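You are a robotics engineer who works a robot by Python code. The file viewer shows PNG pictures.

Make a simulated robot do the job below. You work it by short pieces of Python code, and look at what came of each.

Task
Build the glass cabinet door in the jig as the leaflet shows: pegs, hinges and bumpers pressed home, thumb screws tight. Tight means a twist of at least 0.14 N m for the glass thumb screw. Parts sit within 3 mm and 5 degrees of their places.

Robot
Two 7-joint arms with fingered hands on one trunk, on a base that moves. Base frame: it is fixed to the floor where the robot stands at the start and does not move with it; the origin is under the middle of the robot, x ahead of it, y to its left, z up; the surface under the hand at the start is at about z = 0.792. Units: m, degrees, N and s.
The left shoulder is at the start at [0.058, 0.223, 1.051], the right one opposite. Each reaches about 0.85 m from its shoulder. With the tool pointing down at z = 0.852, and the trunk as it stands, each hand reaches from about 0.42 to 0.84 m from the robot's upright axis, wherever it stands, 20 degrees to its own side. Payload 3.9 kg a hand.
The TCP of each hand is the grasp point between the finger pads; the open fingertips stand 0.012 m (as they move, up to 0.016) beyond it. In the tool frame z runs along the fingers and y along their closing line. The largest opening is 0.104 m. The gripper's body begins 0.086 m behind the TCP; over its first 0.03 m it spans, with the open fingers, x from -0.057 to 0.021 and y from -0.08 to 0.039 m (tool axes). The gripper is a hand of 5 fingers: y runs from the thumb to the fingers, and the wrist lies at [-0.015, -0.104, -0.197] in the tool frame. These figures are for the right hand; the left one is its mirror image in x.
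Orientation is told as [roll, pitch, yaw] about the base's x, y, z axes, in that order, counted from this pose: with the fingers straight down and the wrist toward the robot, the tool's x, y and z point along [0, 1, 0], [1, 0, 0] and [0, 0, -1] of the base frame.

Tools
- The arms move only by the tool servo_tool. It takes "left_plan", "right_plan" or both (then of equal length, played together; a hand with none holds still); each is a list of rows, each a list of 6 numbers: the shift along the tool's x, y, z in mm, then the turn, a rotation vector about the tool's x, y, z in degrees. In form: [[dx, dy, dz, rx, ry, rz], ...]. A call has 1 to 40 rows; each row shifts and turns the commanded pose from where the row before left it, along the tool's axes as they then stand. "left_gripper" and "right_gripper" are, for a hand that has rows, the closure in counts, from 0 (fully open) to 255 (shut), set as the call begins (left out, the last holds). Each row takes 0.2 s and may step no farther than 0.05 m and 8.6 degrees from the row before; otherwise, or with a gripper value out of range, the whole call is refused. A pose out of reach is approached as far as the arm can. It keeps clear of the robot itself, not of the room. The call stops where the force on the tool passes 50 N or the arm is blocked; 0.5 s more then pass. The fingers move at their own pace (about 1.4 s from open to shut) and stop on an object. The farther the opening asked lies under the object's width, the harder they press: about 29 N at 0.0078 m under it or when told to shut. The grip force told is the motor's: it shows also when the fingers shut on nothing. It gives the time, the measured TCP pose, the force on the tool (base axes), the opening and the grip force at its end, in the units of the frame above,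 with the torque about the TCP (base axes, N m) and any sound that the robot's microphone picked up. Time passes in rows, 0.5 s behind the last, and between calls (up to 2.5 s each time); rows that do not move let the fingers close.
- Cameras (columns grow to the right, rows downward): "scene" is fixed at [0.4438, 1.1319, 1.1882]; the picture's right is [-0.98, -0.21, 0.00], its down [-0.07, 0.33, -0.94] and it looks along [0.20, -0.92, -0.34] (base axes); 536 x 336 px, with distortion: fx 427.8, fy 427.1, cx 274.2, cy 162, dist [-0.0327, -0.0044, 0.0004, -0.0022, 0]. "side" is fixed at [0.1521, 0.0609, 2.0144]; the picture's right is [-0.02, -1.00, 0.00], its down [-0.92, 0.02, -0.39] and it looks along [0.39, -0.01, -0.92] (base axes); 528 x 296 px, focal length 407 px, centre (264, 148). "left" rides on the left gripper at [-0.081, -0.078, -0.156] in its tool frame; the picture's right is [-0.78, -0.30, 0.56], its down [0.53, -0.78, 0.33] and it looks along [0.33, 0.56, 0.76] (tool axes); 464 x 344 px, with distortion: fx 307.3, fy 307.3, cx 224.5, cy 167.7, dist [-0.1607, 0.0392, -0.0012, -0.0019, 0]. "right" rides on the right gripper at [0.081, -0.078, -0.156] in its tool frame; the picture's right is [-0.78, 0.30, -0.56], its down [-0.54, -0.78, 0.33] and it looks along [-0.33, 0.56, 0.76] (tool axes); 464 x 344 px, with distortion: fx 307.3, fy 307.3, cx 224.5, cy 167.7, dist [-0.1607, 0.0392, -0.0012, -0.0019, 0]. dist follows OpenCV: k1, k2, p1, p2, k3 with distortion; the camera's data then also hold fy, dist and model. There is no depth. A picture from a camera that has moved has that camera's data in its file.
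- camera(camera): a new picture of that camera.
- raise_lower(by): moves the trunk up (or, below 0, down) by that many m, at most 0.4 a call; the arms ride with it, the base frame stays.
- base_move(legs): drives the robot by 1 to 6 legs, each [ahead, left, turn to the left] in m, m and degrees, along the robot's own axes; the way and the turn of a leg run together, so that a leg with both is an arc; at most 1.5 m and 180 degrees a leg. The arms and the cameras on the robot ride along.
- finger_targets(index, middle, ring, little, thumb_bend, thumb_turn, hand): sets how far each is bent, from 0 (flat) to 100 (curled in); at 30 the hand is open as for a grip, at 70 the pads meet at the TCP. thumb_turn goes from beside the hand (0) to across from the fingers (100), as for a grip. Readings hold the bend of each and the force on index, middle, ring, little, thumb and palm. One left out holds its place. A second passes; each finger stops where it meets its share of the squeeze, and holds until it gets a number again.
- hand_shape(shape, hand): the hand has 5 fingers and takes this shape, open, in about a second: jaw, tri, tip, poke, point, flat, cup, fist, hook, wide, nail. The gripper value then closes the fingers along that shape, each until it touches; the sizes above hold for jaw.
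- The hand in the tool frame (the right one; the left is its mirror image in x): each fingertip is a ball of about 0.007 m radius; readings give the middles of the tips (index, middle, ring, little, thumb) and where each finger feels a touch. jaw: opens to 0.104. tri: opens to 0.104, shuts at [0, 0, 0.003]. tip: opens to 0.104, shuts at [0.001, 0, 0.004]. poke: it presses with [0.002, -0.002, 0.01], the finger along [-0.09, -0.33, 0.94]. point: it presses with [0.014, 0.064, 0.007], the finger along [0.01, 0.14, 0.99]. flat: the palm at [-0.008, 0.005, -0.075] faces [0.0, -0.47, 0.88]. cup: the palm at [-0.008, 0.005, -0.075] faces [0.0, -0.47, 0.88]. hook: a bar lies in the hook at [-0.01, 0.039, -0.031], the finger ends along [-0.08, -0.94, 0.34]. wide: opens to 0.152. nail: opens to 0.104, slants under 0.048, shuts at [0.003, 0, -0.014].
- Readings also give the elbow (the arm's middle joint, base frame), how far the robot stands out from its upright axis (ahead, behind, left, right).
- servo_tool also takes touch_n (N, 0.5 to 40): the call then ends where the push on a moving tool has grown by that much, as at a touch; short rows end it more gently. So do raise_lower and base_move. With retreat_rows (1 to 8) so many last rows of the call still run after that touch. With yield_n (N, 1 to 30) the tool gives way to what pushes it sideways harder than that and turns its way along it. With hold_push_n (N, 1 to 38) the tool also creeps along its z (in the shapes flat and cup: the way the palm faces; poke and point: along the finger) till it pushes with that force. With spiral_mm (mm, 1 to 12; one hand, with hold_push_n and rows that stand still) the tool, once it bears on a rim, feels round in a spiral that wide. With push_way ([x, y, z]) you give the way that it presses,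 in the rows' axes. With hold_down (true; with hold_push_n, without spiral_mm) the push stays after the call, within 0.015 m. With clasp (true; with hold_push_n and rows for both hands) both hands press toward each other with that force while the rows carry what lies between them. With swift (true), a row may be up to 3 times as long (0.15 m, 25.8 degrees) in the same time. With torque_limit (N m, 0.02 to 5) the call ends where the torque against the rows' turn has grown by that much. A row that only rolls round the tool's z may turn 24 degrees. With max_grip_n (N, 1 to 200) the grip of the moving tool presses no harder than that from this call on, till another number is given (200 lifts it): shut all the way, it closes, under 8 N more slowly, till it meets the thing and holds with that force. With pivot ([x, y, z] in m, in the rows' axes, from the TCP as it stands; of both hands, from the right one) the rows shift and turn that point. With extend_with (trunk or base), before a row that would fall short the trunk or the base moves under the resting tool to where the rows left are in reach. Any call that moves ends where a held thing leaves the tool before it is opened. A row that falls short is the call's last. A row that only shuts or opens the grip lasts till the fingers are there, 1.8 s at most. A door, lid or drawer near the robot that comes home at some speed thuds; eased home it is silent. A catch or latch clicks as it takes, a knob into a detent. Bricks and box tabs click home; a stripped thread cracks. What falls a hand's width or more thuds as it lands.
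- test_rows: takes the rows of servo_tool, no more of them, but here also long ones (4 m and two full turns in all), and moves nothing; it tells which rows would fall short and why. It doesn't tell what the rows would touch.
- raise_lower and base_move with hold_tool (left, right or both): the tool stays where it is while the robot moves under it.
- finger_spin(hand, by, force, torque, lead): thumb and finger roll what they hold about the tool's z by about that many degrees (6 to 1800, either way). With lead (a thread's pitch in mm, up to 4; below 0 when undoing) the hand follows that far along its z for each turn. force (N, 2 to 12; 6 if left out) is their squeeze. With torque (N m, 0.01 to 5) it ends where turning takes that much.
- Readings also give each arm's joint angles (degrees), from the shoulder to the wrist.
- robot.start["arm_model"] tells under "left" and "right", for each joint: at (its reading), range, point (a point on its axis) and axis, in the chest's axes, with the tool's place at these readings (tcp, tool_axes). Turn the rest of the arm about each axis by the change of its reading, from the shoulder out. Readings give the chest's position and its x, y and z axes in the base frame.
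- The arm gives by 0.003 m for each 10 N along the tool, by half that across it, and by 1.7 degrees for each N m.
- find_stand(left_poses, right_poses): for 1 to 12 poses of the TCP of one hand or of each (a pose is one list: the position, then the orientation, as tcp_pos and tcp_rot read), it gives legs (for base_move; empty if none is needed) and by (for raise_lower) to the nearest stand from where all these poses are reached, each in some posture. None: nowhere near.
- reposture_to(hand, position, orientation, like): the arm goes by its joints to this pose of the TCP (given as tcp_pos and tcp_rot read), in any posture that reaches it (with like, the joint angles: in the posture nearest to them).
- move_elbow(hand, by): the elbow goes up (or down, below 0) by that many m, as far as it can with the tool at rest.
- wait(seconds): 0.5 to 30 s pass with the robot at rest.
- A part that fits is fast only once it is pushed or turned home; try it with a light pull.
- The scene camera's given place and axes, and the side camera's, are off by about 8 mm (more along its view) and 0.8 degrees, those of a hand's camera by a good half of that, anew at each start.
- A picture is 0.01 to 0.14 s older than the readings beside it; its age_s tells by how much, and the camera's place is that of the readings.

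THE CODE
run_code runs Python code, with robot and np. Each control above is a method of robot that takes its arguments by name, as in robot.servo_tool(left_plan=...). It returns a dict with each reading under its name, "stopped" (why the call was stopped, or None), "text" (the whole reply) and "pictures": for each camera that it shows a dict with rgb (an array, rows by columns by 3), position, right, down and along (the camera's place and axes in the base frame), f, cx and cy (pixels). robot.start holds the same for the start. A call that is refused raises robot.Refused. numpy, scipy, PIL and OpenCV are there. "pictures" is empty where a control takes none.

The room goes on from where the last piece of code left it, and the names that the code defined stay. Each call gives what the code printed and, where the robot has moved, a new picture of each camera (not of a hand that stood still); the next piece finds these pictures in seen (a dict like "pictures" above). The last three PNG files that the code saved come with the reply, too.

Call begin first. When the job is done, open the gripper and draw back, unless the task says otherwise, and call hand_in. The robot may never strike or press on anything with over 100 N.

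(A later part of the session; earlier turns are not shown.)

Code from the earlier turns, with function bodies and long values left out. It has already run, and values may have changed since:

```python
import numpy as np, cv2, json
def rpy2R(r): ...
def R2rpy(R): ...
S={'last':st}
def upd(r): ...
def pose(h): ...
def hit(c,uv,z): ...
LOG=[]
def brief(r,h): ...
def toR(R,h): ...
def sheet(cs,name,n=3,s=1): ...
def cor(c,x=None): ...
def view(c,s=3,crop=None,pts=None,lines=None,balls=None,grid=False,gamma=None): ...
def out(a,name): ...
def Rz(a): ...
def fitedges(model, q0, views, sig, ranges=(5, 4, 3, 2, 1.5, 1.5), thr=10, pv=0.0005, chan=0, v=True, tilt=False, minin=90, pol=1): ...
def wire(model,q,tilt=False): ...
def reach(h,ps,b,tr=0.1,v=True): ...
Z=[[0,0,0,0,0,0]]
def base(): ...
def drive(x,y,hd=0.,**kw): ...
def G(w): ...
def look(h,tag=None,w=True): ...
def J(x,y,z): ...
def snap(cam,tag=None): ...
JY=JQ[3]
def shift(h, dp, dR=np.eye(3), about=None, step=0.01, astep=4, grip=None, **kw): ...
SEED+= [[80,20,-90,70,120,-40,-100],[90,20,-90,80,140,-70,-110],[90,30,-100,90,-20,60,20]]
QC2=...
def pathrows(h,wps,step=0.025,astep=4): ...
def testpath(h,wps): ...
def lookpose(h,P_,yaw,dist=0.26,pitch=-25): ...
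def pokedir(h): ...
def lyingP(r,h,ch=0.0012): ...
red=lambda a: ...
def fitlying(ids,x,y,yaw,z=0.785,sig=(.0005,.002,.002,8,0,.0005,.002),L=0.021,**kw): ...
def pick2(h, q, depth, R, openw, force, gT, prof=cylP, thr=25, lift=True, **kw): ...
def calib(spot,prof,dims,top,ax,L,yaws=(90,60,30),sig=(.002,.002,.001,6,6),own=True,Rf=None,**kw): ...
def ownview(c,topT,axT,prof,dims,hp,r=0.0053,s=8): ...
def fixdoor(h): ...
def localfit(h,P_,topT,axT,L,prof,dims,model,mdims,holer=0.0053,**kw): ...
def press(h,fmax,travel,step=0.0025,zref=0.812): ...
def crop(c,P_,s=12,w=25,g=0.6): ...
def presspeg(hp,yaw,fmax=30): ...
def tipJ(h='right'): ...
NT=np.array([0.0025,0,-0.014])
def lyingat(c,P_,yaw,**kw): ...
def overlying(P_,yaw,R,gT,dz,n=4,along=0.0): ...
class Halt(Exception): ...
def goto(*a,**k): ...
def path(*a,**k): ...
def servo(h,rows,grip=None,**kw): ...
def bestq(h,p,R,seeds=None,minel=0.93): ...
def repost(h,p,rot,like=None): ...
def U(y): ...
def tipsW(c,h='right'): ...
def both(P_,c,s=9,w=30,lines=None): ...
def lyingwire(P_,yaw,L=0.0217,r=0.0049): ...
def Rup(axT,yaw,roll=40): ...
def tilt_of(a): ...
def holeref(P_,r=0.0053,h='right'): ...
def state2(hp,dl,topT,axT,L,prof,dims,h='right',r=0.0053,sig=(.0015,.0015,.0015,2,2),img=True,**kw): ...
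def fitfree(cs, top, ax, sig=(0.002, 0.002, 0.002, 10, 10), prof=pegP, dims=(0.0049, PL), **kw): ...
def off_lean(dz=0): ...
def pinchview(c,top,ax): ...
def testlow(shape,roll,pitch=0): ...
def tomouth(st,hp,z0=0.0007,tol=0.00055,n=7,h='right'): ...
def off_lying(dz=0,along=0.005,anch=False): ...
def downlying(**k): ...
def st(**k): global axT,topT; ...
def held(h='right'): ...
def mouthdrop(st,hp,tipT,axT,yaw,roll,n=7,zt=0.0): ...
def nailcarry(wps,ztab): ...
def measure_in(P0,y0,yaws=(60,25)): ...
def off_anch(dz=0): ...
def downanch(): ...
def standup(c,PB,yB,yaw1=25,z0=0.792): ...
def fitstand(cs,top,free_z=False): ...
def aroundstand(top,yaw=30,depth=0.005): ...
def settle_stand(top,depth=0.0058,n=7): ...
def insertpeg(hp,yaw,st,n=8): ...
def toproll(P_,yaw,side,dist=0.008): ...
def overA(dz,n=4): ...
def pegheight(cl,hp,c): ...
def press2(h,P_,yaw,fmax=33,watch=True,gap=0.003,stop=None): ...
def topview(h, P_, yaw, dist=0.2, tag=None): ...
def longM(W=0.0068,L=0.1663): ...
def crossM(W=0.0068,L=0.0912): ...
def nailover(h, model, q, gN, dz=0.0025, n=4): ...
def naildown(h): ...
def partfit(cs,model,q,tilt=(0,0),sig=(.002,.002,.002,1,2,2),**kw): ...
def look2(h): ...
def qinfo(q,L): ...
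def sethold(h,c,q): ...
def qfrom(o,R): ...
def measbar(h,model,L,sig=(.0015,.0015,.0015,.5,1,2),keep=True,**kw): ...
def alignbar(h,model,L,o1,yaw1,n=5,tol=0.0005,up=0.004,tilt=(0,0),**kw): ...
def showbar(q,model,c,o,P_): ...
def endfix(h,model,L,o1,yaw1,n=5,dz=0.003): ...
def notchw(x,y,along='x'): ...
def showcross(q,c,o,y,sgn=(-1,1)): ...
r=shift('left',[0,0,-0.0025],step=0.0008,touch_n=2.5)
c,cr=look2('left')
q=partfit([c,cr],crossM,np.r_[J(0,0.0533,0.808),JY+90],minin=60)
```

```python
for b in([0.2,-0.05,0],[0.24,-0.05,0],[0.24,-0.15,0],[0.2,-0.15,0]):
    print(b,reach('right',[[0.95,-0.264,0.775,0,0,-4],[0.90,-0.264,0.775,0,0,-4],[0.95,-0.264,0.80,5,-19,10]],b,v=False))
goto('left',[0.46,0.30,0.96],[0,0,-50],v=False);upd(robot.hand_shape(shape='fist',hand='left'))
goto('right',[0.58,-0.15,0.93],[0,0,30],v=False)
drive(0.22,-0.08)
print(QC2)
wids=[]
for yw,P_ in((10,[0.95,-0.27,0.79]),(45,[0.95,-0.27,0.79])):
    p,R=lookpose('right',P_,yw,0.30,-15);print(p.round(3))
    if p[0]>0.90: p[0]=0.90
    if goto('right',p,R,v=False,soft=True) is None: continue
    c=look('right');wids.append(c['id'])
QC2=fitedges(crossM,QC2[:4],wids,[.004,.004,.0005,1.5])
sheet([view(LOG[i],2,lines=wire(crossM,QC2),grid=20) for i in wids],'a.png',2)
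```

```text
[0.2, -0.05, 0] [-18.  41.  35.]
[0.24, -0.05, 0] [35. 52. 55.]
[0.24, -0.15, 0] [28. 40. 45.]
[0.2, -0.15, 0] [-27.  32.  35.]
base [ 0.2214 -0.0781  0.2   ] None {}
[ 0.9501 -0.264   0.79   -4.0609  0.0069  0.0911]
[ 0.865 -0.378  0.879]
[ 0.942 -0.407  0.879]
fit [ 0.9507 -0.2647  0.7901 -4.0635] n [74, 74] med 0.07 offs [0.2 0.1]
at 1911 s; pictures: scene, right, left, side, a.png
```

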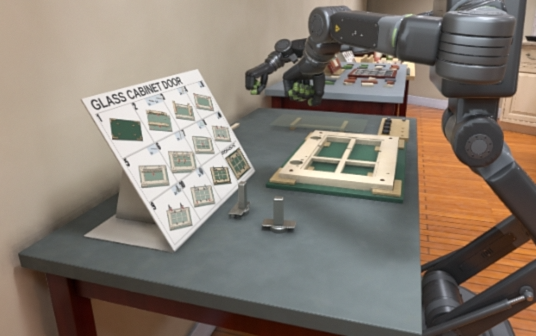

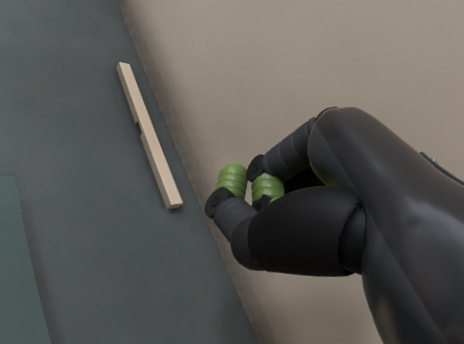

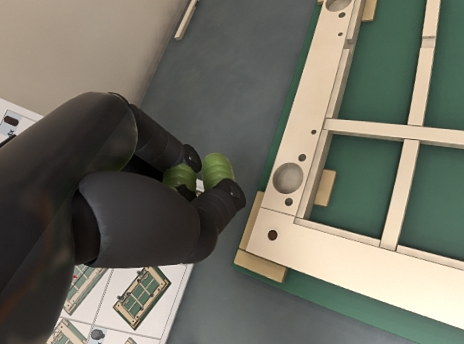

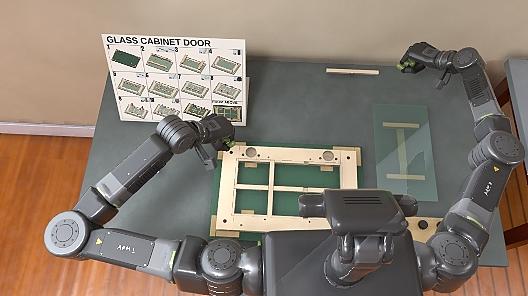

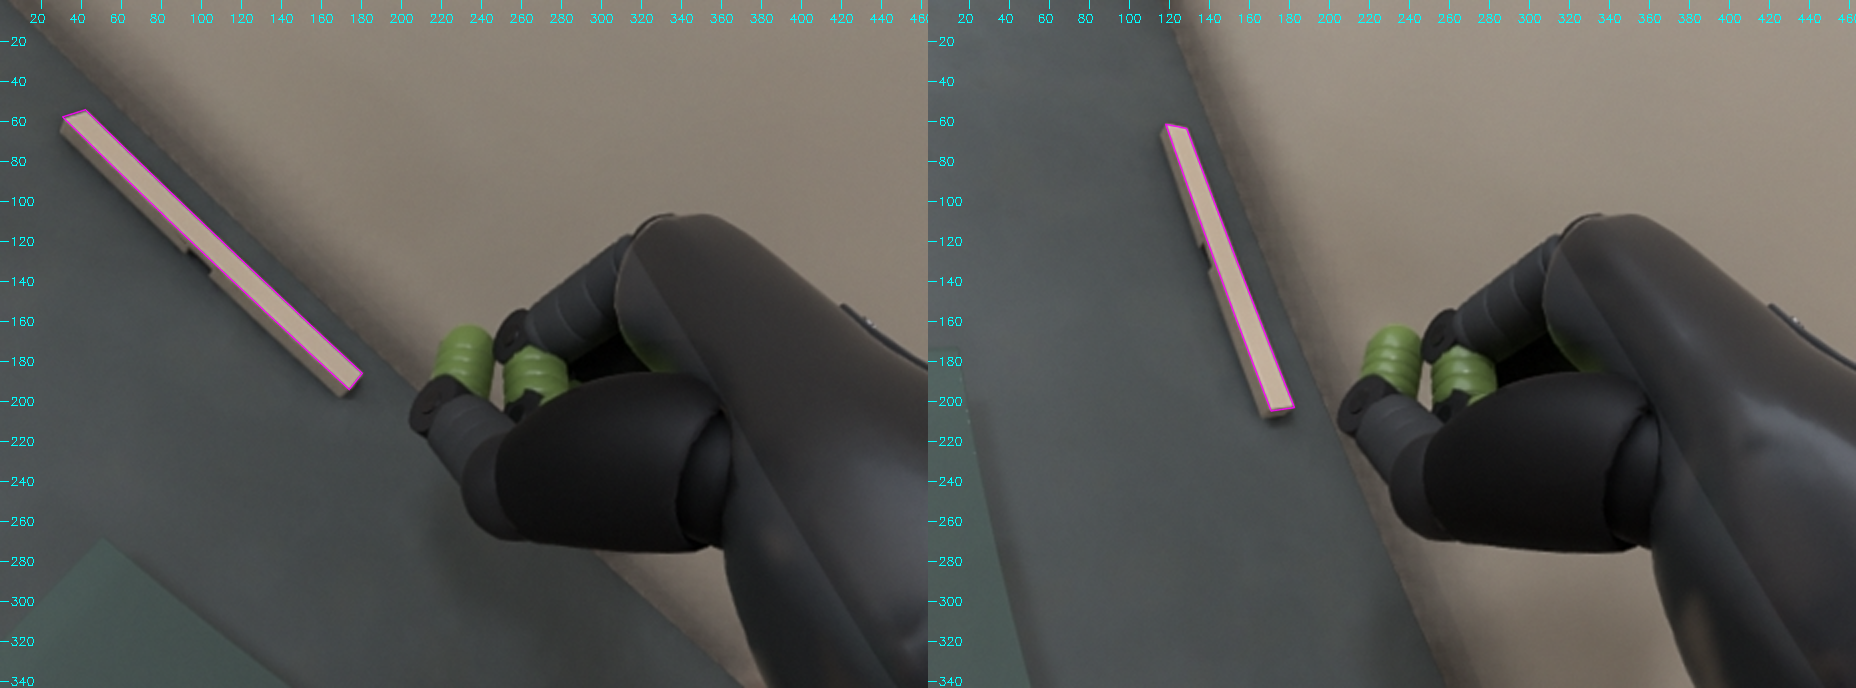

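```python
import inspect
import dis
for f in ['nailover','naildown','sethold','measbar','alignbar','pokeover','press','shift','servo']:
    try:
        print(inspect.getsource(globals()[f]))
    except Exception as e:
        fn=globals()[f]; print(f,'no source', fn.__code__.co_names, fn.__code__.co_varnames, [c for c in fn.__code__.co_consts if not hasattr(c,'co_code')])
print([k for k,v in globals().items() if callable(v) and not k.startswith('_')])
c1=snap('side'); c2=snap('scene'); c3=snap('right')
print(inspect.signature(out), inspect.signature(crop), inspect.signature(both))
```

```text
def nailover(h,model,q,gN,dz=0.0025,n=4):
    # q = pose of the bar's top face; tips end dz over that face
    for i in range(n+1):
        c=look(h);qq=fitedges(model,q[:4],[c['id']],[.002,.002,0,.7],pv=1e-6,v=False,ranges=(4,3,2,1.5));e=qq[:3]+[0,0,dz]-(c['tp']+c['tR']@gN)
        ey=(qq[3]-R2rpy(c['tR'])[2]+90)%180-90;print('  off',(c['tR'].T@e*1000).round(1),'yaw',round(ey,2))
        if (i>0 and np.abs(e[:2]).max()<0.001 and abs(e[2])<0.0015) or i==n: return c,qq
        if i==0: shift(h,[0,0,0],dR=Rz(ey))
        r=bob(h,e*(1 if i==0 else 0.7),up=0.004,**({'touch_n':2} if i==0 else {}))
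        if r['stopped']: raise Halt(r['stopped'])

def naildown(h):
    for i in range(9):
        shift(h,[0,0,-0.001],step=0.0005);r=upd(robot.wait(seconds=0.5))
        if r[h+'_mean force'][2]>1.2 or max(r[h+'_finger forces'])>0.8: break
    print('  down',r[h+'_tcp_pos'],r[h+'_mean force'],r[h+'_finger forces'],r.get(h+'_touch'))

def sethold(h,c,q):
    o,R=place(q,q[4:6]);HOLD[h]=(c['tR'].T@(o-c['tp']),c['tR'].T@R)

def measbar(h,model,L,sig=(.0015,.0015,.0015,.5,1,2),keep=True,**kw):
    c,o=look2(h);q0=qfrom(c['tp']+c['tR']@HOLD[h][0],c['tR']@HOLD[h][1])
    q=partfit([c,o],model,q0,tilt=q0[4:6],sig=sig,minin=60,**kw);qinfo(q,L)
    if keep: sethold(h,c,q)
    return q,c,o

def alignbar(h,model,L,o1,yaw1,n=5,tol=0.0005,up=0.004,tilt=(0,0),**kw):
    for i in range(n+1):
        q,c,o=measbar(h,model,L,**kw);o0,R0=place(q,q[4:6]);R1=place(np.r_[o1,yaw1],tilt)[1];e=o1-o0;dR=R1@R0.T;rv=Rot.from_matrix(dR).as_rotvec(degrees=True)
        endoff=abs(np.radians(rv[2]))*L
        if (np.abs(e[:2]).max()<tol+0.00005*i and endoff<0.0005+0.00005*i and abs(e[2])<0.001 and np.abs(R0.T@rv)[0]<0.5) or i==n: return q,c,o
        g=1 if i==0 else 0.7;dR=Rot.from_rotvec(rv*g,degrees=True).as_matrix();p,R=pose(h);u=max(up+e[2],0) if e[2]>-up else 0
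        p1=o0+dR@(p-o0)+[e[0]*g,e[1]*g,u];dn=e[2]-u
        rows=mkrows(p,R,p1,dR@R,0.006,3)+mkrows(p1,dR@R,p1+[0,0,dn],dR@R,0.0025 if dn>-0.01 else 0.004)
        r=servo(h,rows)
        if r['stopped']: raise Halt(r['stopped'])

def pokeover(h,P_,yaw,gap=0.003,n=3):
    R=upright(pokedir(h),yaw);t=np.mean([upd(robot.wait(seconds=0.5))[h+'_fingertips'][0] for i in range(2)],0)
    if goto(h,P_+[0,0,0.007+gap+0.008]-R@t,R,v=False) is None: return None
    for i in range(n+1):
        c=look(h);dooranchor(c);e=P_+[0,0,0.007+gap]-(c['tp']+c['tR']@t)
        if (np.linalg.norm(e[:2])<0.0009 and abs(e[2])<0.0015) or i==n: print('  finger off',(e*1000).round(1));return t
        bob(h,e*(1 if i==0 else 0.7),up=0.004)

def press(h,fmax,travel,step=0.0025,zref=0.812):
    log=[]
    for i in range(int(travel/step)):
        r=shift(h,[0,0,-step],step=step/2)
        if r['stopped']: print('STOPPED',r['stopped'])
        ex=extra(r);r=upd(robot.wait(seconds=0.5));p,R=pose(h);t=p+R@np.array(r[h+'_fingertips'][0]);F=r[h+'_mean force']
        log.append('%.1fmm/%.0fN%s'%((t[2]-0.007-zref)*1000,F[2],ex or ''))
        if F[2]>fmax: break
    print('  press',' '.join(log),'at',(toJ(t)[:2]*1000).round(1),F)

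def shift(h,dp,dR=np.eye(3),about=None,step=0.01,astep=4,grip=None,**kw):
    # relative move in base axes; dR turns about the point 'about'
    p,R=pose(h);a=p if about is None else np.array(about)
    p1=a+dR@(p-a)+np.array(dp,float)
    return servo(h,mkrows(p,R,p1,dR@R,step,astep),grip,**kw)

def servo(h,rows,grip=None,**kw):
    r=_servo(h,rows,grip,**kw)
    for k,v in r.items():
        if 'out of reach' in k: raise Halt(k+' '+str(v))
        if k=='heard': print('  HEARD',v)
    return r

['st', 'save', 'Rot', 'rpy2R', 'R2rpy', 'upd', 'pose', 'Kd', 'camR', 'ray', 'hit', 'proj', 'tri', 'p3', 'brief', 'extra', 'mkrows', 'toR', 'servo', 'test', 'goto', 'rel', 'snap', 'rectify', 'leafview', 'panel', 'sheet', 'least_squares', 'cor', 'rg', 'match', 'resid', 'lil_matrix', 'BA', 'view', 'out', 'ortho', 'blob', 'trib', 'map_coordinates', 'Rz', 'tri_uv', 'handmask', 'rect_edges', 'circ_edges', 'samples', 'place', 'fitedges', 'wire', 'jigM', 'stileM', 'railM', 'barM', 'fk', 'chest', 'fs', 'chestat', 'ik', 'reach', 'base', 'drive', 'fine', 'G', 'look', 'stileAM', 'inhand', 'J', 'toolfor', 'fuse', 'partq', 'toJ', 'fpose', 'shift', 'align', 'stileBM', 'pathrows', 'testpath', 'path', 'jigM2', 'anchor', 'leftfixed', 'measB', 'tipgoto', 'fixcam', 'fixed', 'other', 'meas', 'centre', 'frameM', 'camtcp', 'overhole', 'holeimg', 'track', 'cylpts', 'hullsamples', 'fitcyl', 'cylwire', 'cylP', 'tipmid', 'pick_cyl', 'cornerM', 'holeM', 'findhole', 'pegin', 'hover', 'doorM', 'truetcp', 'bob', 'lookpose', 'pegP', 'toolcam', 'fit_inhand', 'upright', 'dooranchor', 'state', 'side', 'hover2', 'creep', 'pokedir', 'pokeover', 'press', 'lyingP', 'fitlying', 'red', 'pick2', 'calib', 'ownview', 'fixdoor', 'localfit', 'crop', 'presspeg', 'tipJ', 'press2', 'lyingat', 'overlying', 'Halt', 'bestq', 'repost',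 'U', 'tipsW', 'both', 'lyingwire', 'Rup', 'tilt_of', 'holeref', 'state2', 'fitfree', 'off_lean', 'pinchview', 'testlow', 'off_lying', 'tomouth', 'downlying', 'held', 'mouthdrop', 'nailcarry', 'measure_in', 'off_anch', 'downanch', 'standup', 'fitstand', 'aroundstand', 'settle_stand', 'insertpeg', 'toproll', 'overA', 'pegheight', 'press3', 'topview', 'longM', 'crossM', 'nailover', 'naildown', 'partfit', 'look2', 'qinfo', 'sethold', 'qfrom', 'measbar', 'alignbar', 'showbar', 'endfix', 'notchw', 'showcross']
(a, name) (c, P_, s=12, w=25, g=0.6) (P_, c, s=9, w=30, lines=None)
at 1911 s; pictures: none, as the robot has not moved
```

```python
out(view(c1,s=2),'a.png');out(view(c2,s=2),'b.png');out(view(c3,s=2),'c.png')
```

```text
at 1911 s; pictures: a.png, b.png, c.png
```

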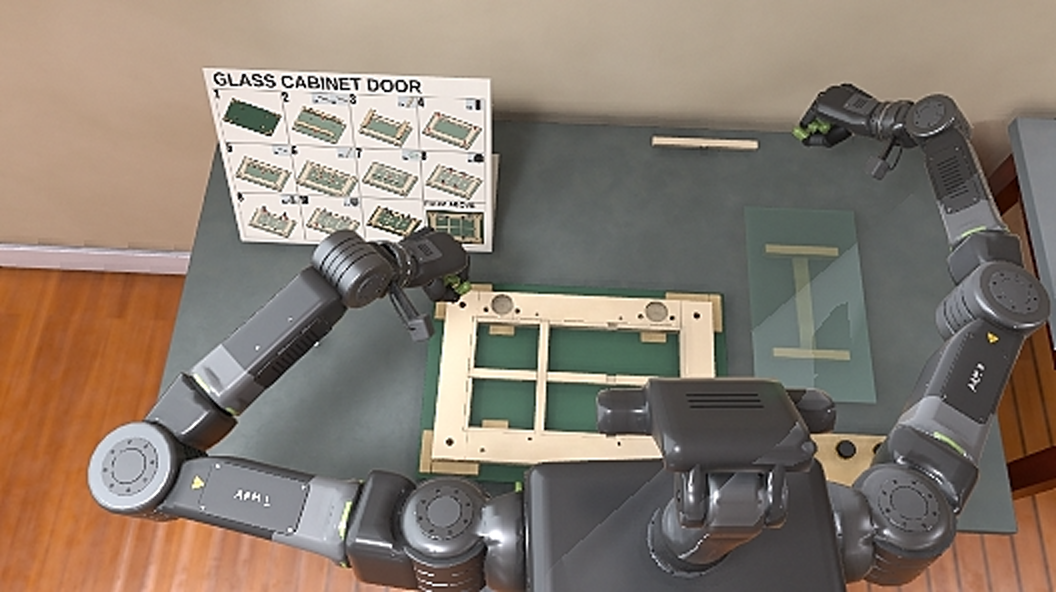

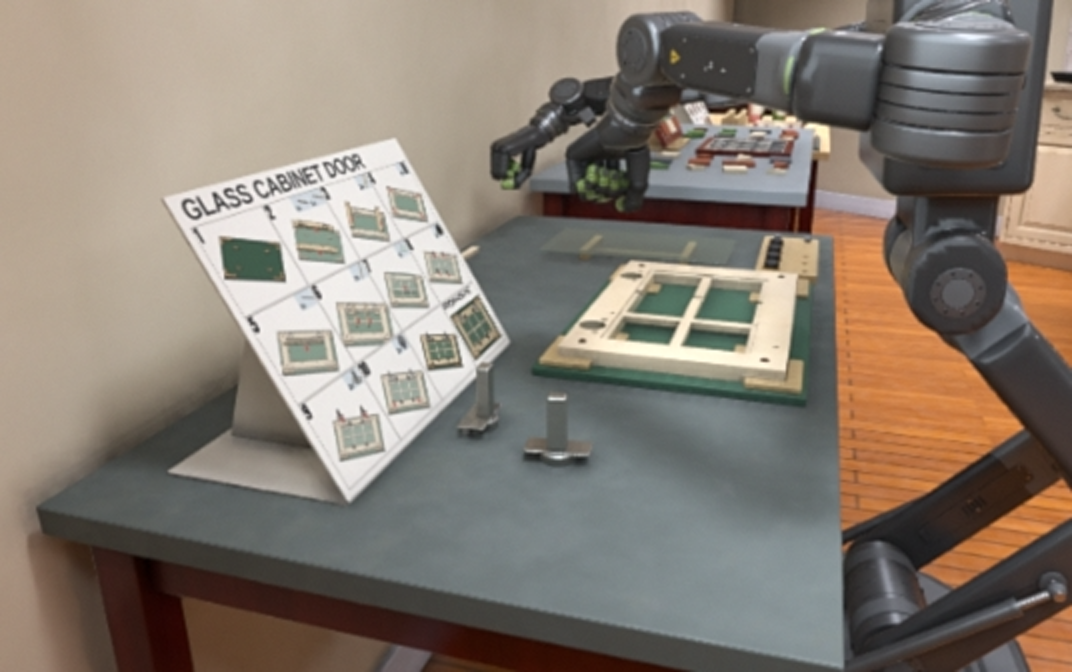

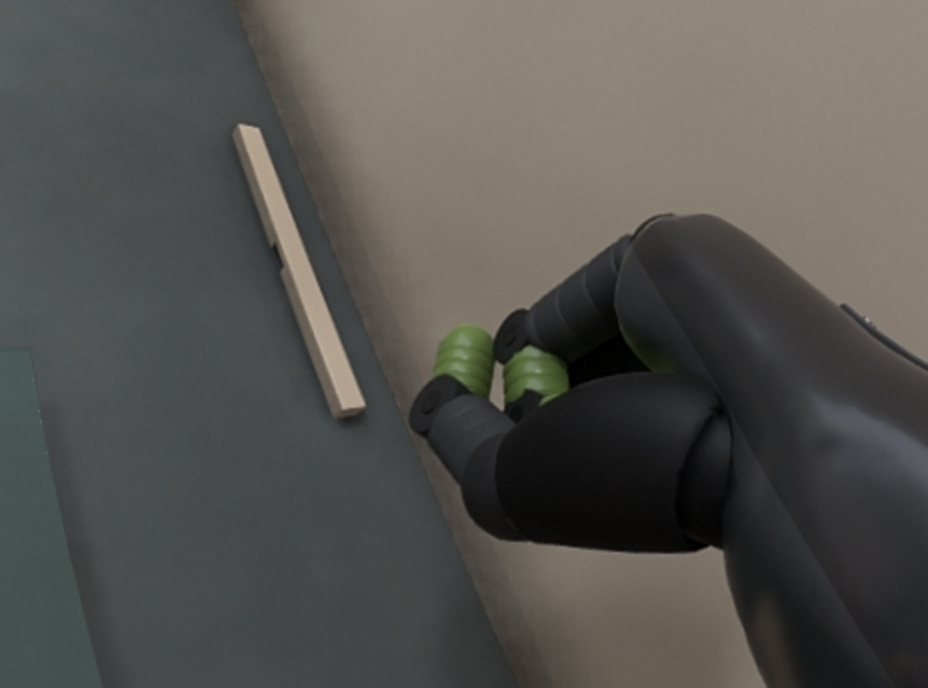

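```python
r=upd(robot.hand_shape(shape='poke',hand='right'));r=upd(robot.wait(seconds=0.5));print(r['right_fingertips'],r['right_bend'])
tP=np.array(r['right_fingertips'][0])
ex=Rz(QC2[3])@np.array([1.,0,0])
T0=np.array([QC2[0],QC2[1],0.7885])+0.018*ex
for yaw in (0,15,30,45):
  for pit in (-20,-28):
    R=rpy2R([0,pit,yaw]);p=T0-R@tP
    print(yaw,pit,'finger dir',(R@pokedir('right')).round(2),reach('right',[list(p)+[0,pit,yaw],list(p-0.06*ex)+[0,pit,yaw],list(p+[0,0,0.04])+[0,pit,yaw]],base(),v=False), [(R@(np.array(t)-tP)*1000).round(0) for t in r['right_fingertips'][1:]])
c=look('right')
# table back edge and wall shadow from this picture
for uv in [(125,20),(180,160),(250,320)]:
    print(hit(cor(c),uv,0.780).round(3))
out(view(c,2,grid=True),'a.png')
```

```text
[[0.0022, 0.0014, 0.0028], [-0.0091, -0.003, -0.0466], [-0.0249, -0.0074, -0.0557], [-0.0377, -0.0092, -0.0609], [0.0062, -0.0033, -0.0409]] [71.0, 93.0, 95.0, 96.0, 100.0, 100.0]
0 -20 finger dir [ 0.01 -0.09 -1.  ] [43. 54. 47.] [array([-21., -11.,  45.]), array([-28., -27.,  52.]), array([-32., -40.,  56.]), array([-19.,   4.,  39.])]
0 -28 finger dir [ 0.15 -0.09 -0.98] [45. 55. 49.] [array([-27., -11.,  42.]), array([-35., -27.,  48.]), array([-39., -40.,  51.]), array([-25.,   4.,  36.])]
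15 -20 finger dir [ 0.03 -0.08 -1.  ] [38. 57. 46.] [array([-17., -16.,  45.]), array([-20., -33.,  52.]), array([-20., -47.,  56.]), array([-20.,  -1.,  39.])]
15 -28 finger dir [ 0.17 -0.05 -0.98] [43. 58. 50.] [array([-23., -18.,  42.]), array([-27., -35.,  48.]), array([-28., -49.,  51.]), array([-25.,  -3.,  36.])]
30 -20 finger dir [ 0.05 -0.07 -1.  ] [17. 55. 31.] [array([-13., -20.,  45.]), array([-11., -38.,  52.]), array([ -8., -50.,  56.]), array([-19.,  -6.,  39.])]
30 -28 finger dir [ 0.17 -0.   -0.98] [24. 57. 36.] [array([-18., -23.,  42.]), array([-17., -41.,  48.]), array([-14., -54.,  51.]), array([-23.,  -9.,  36.])]
45 -20 finger dir [ 0.07 -0.06 -1.  ] [-37.  39. -24.] [array([ -7., -23.,  45.]), array([ -1., -39.,  52.]), array([  6., -51.,  56.]), array([-17., -11.,  39.])]
45 -28 finger dir [ 0.17  0.04 -0.98] [-31.  39. -16.] [array([-11., -27.,  42.]), array([ -6., -44.,  48.]), array([  0., -56.,  51.]), array([-20., -15.,  36.])]
[ 1.002 -0.07   0.78 ]
[ 0.983 -0.304  0.78 ]
[ 0.972 -0.481  0.78 ]
at 1914 s; pictures: scene, side, a.png
```

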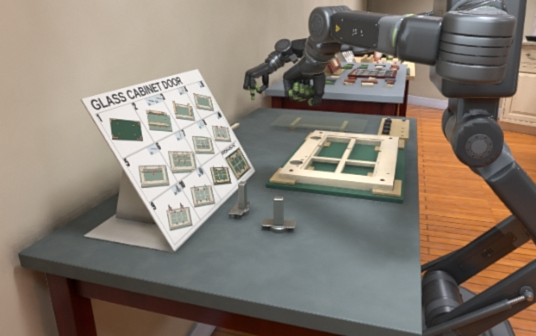

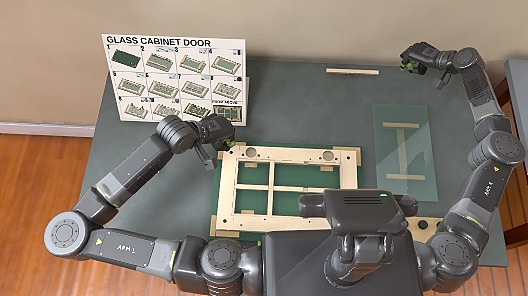

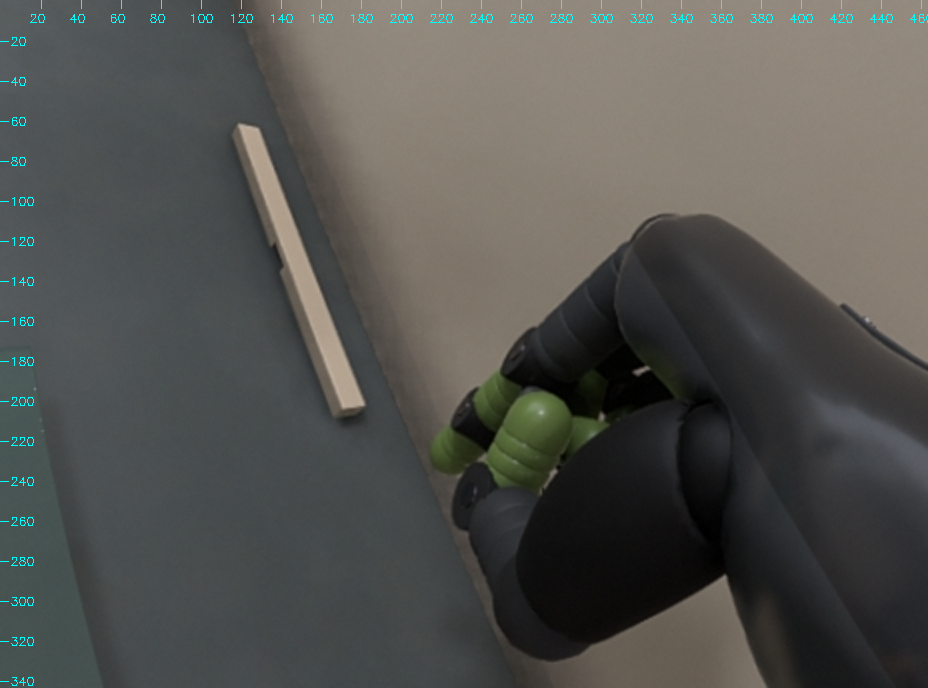

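```python
R=rpy2R([0,-32,8]);p=T0-R@tP
wps=[(p+[-0.05,-0.02,0.07],R)]
print(testpath('right',wps+[(p+[0,0,0.03],R),(p,R),(p-0.06*ex,R)]))
path('right',wps)
r=shift('right',(p+[0,0,0.025])-pose('right')[0],step=0.008,touch_n=2);brief(r,'right')
c=look('right');qq=fitedges(crossM,QC2,[c['id']],[.003,.003,0,.7],pv=1e-6,ranges=(6,4,3,2,1.5))
t=c['tp']+c['tR']@np.array(S['last']['right_fingertips'][0]);print((t-qq[:3])*1000)
out(view(cor(c),2,lines=wire(crossM,qq),balls=[(t,0.007)]),'a.png')
```

```text
every row is in reach
right fingertips at the last pose, as now bent (base frame): [[0.908, -0.261, 0.789], [0.88, -0.278, 0.829], [0.874, -0.295, 0.834], [0.872, -0.307, 0.837], [0.881, -0.262, 0.824]]
right pos [0.9158, -0.2912, 0.8597] rot [-0.2, -32.5, 8.9] F [-0.5, 0.2, -0.7] T [-0.01, -0.05, 0.0] w 0.0003 gf 0.1 ff [0.0, 0.0, 0.1, 0.1, 0.0, 0.0] stopped None {}
right pos [0.9658, -0.2669, 0.8145] rot [-0.2, -32.2, 8.5] F [0.0, 0.3, -1.0] T [-0.01, -0.01, -0.02] w 0.0003 gf 0.0 ff [0.1, 0.0, 0.0, 0.1, 0.1, 0.0] stopped None {}
fit [ 0.9503 -0.2645  0.7901 -4.1066] n [55] med 0.04 offs [0.]
[17.8801  0.2467 23.2198]
at 1921 s; pictures: scene, right, side, a.png
```

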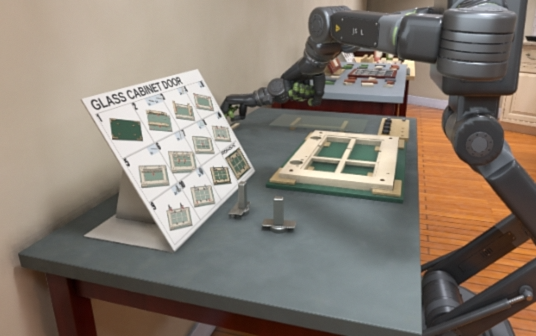

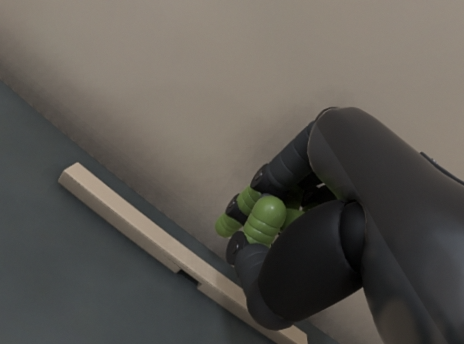

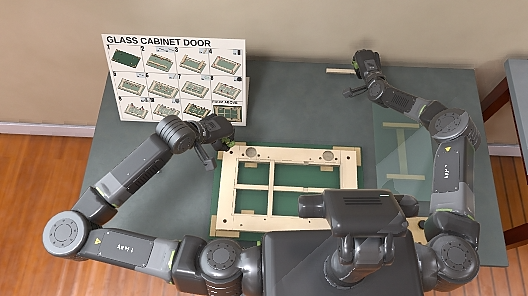

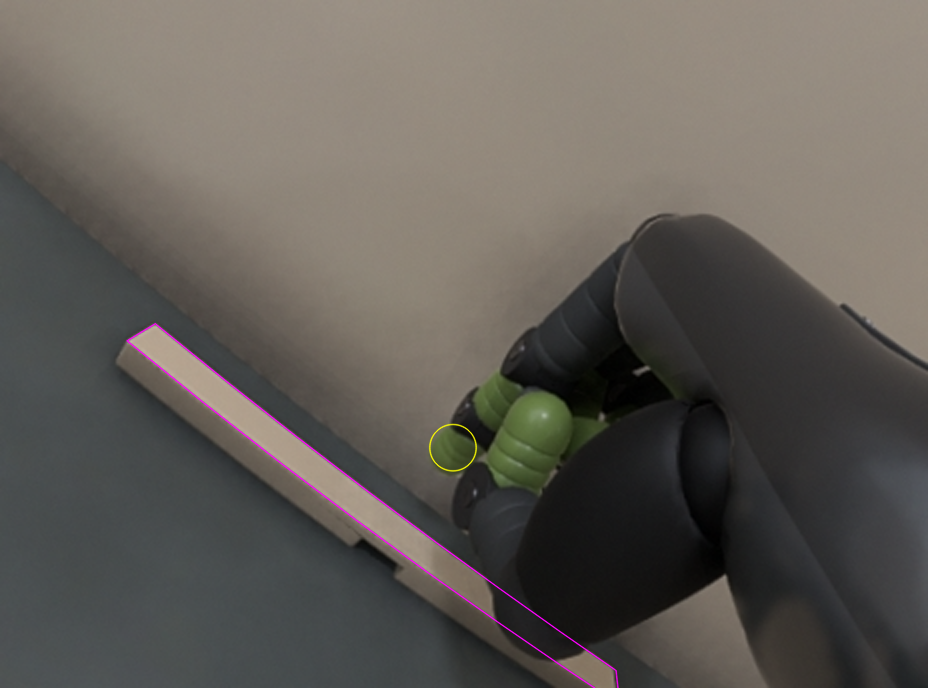

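```python
e=qq[:3]+0.018*ex+[0,0,-0.0012]-t
r=shift('right',e,step=0.003,touch_n=1.5);brief(r,'right')
if r['stopped']: shift('right',[0,0,0.001])
ims=[]
q=qq.copy()
for k in range(3):
    r=shift('right',-ex*0.02,step=0.003,touch_n=4);brief(r,'right')
    c=look('right');t=c['tp']+c['tR']@np.array(S['last']['right_fingertips'][0])
    q0=np.r_[(t-0.0138*ex)[:2],0.790,q[3]]
    q=fitedges(crossM,q0,[c['id']],[.004,.006,0,3],pv=1e-6,ranges=(12,9,6,4,3,2,1.5));print(((t-q[:3])*1000).round(1))
    ims.append(view(cor(c),1,lines=wire(crossM,q),balls=[(t,0.007)]))
    if r['stopped'] or abs(q[3]+4)>8: break
sheet(ims,'a.png',3)
```

```text
right pos [0.967, -0.2669, 0.7916] rot [-0.1, -32.2, 8.6] F [-0.1, 0.0, 0.1] T [0.0, 0.0, 0.01] w 0.0003 gf 0.1 ff [0.1, 0.0, 0.0, 0.1, 0.0, 0.0] stopped None {}
right pos [0.9472, -0.268, 0.7899] rot [-0.2, -32.3, 8.5] F [0.3, -0.6, -0.3] T [0.02, 0.04, -0.02] w 0.0003 gf 0.1 ff [0.1, 0.0, 0.1, 0.0, 0.1, 0.0] stopped None {}
fit [ 0.9322 -0.2633  0.79   -6.2634] n [42] med 0.12 offs [0.]
[16.6 -1.2 -2.5]
right pos [0.9265, -0.2651, 0.791] rot [-0.2, -32.3, 8.5] F [0.8, 0.3, 0.6] T [0.02, 0.03, -0.03] w 0.0003 gf 0.1 ff [0.2, 0.1, 0.0, 0.1, 0.1, 0.1] stopped None {}
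fit [ 0.9121 -0.2604  0.79   -8.4858] n [45] med 0.1 offs [0.]
[16.4 -2.  -1.7]
right pos [0.9057, -0.2652, 0.7918] rot [-0.2, -32.2, 8.6] F [0.3, 0.4, 0.7] T [0.0, 0.02, 0.02] w 0.0003 gf 0.1 ff [0.0, 0.1, 0.0, 0.0, 0.0, 0.0] stopped None {}
fit [  0.8943  -0.2584   0.79   -12.461 ] n [47] med 0.19 offs [0.]
[13.7 -4.3 -0.3]
at 1930 s; pictures: scene, right, side, a.png
```

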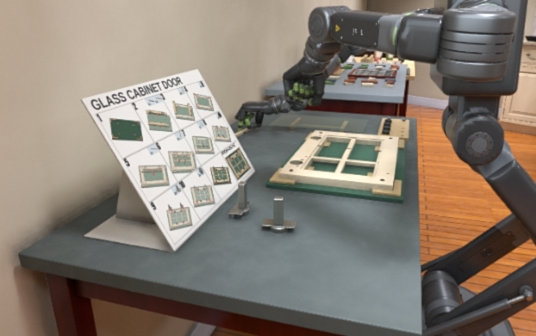

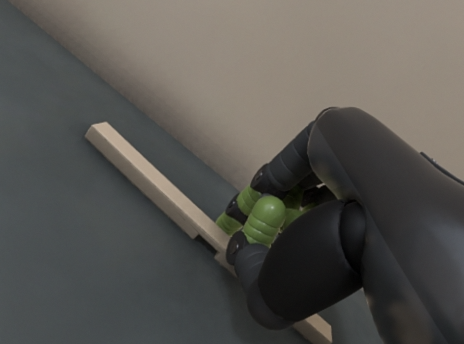

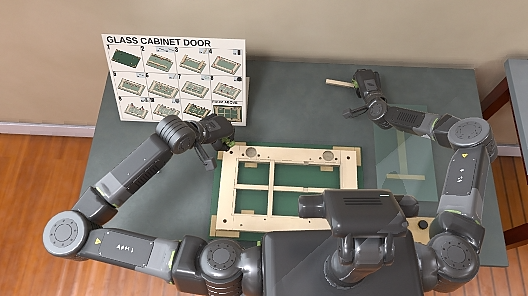

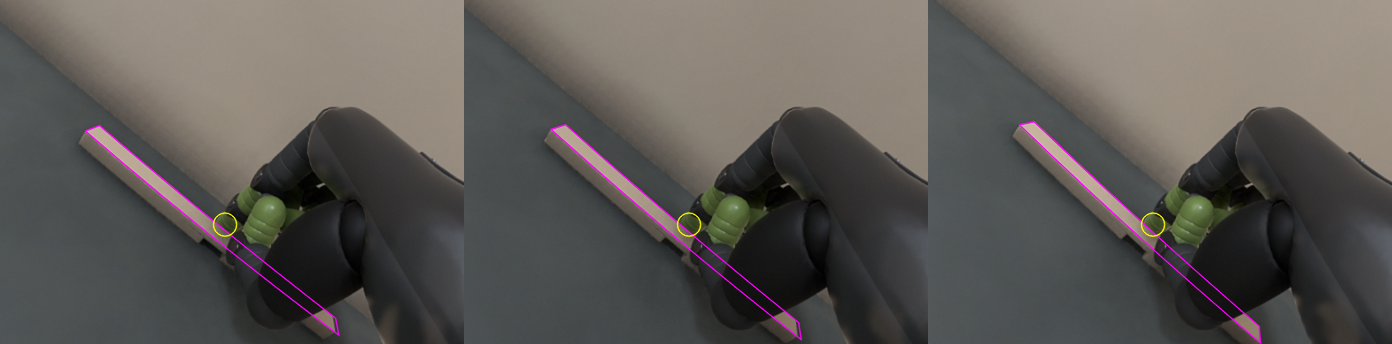

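```python
QC2=q.copy()
shift('right',ex*0.003+[0,0,0.004],step=0.003);shift('right',[0,0,0.05],step=0.015)
gR=NT+[-0.018,0,0]
R=U(QC2[3]) if False else rpy2R([0,0,QC2[3]]);p=QC2[:3]+[0,0,0.0025]-R@gR
print(testpath('right',[(p+[-0.01,0,0.06],R),(p,R),(p+[0,0,0.07],R)]))
path('right',[(p+[-0.02,0,0.06],R)])
r=upd(robot.hand_shape(shape='nail',hand='right'))
r=servo('right',[[0]*6]*3,G(0.026),max_grip_n=10);print(r['right_fingertips'],r['right_width'])
c=look('right');q=fitedges(crossM,QC2,[c['id']],[.003,.003,0,1],pv=1e-6,ranges=(6,4,3,2,1.5))
out(view(cor(c),2,lines=wire(crossM,q)),'a.png');print(r['right_joint angles'],r['right_elbow'])
```

```text
right hand would fall short: row 1, 2, 3, 4, 5 (row 1: joint 3, 5 at its end (1 is at the shoulder); short by 0.008 m and 9.0 degrees; another posture of the arm reaches the last pose; with extend_with the robot looks for a place from which the rows are in reach)
right fingertips at the last pose, as now bent (base frame): [[0.9, -0.238, 0.846], [0.894, -0.247, 0.896], [0.886, -0.262, 0.906], [0.882, -0.273, 0.911], [0.897, -0.233, 0.89]]
NOT MOVED right hand would fall short: row 1, 2, 3, 4, 5 (row 1: joint 3, 5 at its end (1 is at the shoulder); short by 0.01 m and 9.0 degrees; another posture of the arm reaches the last pose; with extend_with the robot looks for a place from which the rows are in reach)
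right fingertips at the last pose, as now bent (base frame): [[0.879, -0.238, 0.836], [0.873, -0.247, 0.887], [0.866, -0.262, 0.896], [0.861, -0.273, 0.901], [0.877, -0.233, 0.88]]
Traceback (most recent call last):
  File "code207", line 6, in <module>
    path('right',[(p+[-0.02,0,0.06],R)])
    ~~~~^^^^^^^^^^^^^^^^^^^^^^^^^^^^^^^^
  File "code110", line 10, in path
    if r is None: raise Halt('path refused')
                  ^^^^^^^^^^^^^^^^^^^^^^^^^^
Halt: path refused
at 1932 s; pictures: scene, right, side
```

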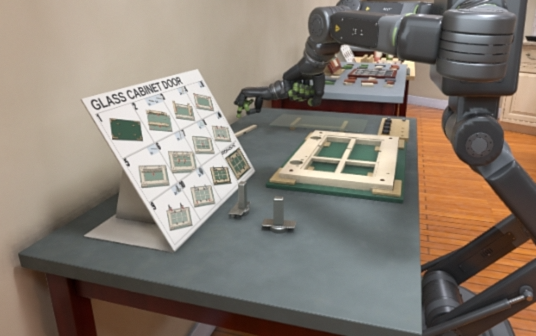

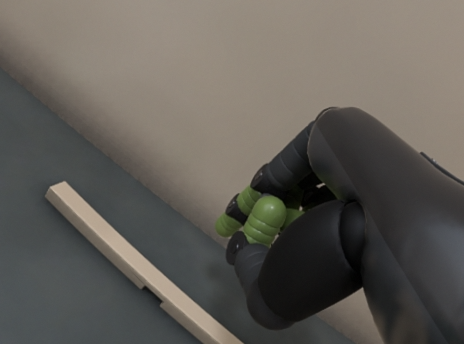

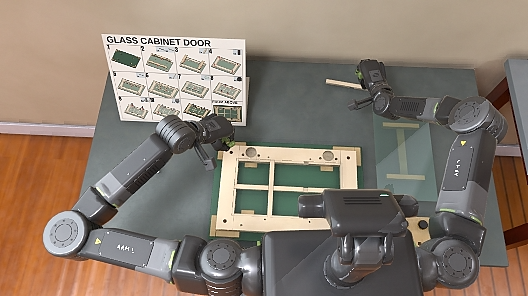

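```python
print(S['last']['right_joint angles'],S['last']['right_elbow'],[j['range'] for j in robot.start['arm_model']['right']['joints']] if 'joints' in robot.start['arm_model']['right'] else robot.start['arm_model']['right'].keys())
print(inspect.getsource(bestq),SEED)
R=rpy2R([0,0,QC2[3]]);p=QC2[:3]+[0,0,0.0025]-R@gR
reach('right',[list(p)+[0,0,QC2[3]],list(p+[-0.05,0,0.1])+[0,0,QC2[3]],[0.72,-0.2,0.88,0,0,40],[0.66,-0.15,0.88,0,0,86]],base())
print(bestq('right',p+[-0.05,0,0.1],[0,0,QC2[3]]))
```

```text
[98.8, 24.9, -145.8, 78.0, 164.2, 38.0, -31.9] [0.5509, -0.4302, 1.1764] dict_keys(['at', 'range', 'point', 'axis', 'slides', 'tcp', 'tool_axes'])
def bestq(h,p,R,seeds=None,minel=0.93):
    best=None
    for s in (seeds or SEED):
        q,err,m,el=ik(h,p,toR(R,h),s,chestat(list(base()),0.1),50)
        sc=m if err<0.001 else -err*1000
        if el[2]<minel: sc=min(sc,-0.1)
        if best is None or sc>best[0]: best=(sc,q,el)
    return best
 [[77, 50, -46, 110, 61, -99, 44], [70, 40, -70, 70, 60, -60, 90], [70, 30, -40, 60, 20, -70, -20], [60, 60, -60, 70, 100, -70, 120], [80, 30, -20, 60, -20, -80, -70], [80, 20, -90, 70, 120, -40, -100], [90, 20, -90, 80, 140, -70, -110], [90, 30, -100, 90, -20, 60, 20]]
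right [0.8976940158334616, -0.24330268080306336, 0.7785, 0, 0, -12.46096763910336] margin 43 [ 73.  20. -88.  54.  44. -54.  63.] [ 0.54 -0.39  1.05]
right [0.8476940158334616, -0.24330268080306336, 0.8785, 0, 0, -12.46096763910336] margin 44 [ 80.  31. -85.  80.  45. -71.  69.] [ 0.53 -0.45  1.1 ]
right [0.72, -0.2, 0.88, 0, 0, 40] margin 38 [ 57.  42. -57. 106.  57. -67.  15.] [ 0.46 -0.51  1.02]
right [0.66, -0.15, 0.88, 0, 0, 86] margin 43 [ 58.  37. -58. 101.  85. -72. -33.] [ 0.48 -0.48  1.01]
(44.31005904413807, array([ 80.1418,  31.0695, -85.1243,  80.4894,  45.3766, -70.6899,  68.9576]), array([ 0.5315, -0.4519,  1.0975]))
at 1932 s; pictures: none, as the robot has not moved
```

```python
p0,R0=pose('right')
print(testpath('right',[(np.array([0.72,-0.28,0.97]),R0)]))
print(testpath('right',[(np.array([0.72,-0.28,0.97]),rpy2R([0,-40,30]))]))
print(testpath('right',[(np.array([0.72,-0.28,0.97]),rpy2R([0,-15,30]))]))
```

```text
right hand would fall short: row 1, 2, 3, 4, 5, 6 (row 1: joint 3, 5 at its end (1 is at the shoulder); short by 0.04 m and 6.0 degrees; another posture of the arm reaches the last pose; with extend_with the robot looks for a place from which the rows are in reach)
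right fingertips at the last pose, as now bent (base frame): [[0.822, -0.241, 1.05], [0.819, -0.251, 1.1], [0.814, -0.267, 1.109], [0.812, -0.279, 1.115], [0.819, -0.236, 1.094]]
every row is in reach
right fingertips at the last pose, as now bent (base frame): [[0.823, -0.24, 1.052], [0.797, -0.271, 1.084], [0.796, -0.29, 1.085], [0.797, -0.303, 1.085], [0.794, -0.255, 1.082]]
right hand would fall short: row 1, 4 (row 1: joint 3, 5 at its end (1 is at the shoulder); short by 0.012 m and 1.0 degrees; another posture of the arm reaches the last pose; with extend_with the robot looks for a place from which the rows are in reach)
right fingertips at the last pose, as now bent (base frame): [[0.822, -0.24, 1.051], [0.814, -0.267, 1.094], [0.816, -0.286, 1.097], [0.818, -0.299, 1.098], [0.809, -0.252, 1.092]]
at 1932 s; pictures: scene, side
```

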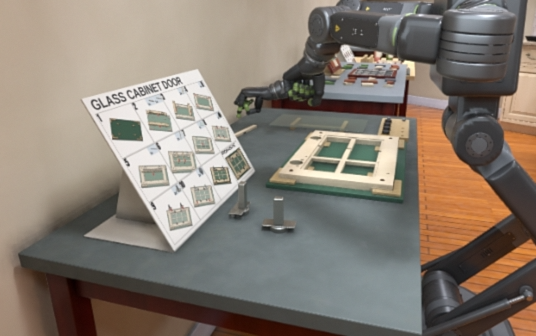

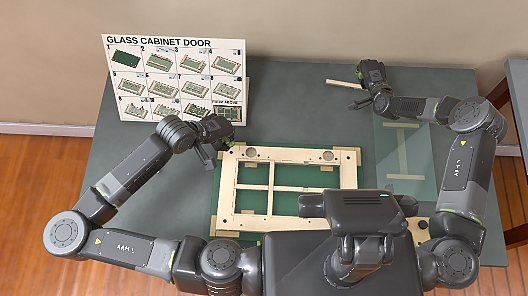

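```python
print(pose('right'),S['last']['time'])
r=upd(robot.wait(seconds=0.5));print(r['right_tcp_pos'],r['right_tcp_rot'],r['right_joint angles'])
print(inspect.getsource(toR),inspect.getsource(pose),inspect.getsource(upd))
rows=pathrows('right',[(np.array([0.72,-0.28,0.97]),rpy2R([0,-40,30]))],0.045,8.5);print(np.round(rows,1))
print(robot.test_rows(right_plan=rows)['text'])
```

```text
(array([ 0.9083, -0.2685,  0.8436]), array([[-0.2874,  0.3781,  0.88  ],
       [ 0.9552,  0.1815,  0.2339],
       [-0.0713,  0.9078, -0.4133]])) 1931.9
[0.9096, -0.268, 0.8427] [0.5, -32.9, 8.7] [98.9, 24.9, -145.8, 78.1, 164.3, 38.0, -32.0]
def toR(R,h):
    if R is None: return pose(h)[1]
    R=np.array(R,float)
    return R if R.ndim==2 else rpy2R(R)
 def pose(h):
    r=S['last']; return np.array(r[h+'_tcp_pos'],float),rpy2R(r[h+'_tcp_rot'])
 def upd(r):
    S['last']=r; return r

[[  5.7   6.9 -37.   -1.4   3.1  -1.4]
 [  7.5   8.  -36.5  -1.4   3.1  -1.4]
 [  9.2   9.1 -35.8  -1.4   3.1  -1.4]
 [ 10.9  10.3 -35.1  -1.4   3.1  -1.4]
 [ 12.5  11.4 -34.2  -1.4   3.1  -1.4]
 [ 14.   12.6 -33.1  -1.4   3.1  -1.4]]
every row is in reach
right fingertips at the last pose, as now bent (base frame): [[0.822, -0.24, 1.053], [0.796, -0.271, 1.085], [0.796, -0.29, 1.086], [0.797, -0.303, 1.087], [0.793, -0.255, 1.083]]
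at 1932 s; pictures: scene, side
```

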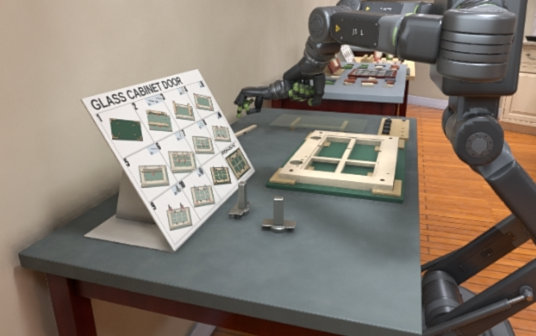

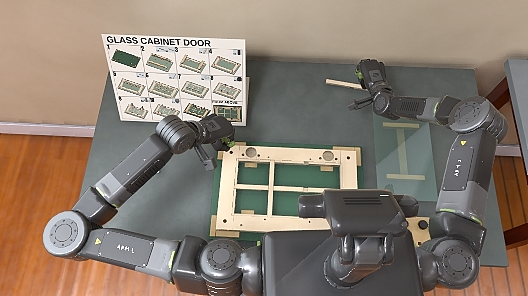

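```python
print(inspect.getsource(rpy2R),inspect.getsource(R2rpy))
R0=np.array([[0,1,0],[1,0,0],[0,0,-1.]])
import types
def gl(co):
    s=set(i.argval for i in dis.get_instructions(co) if i.opname=='LOAD_GLOBAL')
    for k in co.co_consts:
        if isinstance(k,types.CodeType): s|=gl(k)
    return s
use={}
for k,v in list(globals().items()):
    if isinstance(v,types.FunctionType) and v.__globals__ is globals():
        for n_ in gl(v.__code__):
            if n_ in globals() and not callable(globals()[n_]) and not isinstance(globals()[n_],types.ModuleType): use.setdefault(n_,[]).append(k)
print({k:v[:4] for k,v in use.items()})
print(pose('right'))
print(testpath('right',[(np.array([0.72,-0.28,0.97]),rpy2R([0,-40,30]))]))
print(testpath('right',[(np.array([0.72,-0.28,0.97]),rpy2R([0,-32,9]))]))
```

```text
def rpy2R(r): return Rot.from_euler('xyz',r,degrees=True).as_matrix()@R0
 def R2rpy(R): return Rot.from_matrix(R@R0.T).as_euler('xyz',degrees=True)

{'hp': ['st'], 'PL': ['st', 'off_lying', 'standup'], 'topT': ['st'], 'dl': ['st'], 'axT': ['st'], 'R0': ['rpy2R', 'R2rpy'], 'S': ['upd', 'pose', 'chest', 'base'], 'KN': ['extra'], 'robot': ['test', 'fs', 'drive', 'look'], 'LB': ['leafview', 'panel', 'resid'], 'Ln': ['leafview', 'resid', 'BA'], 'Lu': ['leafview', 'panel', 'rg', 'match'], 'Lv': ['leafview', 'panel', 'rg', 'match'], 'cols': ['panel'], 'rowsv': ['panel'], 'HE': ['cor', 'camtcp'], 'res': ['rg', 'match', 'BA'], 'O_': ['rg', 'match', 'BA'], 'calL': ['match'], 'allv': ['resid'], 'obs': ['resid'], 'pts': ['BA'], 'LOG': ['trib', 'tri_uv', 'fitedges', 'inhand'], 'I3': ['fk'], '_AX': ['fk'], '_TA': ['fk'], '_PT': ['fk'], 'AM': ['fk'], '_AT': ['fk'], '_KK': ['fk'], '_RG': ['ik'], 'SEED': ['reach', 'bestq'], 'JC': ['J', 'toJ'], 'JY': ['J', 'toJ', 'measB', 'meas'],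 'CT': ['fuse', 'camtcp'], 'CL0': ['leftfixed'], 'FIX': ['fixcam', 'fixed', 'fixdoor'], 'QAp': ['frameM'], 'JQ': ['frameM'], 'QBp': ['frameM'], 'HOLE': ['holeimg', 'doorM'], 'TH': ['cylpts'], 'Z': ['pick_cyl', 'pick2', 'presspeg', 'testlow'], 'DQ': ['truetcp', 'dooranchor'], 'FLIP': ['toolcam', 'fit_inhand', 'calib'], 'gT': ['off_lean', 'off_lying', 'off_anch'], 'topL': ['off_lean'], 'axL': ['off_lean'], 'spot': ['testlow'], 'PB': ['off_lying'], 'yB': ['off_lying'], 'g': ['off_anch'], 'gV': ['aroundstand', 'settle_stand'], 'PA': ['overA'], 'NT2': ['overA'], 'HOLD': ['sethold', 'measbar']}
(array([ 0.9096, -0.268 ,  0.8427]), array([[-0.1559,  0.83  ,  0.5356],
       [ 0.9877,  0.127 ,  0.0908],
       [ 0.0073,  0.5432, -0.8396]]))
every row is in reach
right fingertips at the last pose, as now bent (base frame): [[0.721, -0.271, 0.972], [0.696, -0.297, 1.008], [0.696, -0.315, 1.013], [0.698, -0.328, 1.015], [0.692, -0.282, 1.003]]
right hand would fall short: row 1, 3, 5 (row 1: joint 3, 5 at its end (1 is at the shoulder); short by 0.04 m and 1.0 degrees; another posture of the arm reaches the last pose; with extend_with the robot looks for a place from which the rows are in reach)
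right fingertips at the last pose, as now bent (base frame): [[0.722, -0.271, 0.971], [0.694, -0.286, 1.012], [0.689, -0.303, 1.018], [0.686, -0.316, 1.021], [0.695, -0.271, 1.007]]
at 1932 s; pictures: scene, side
```

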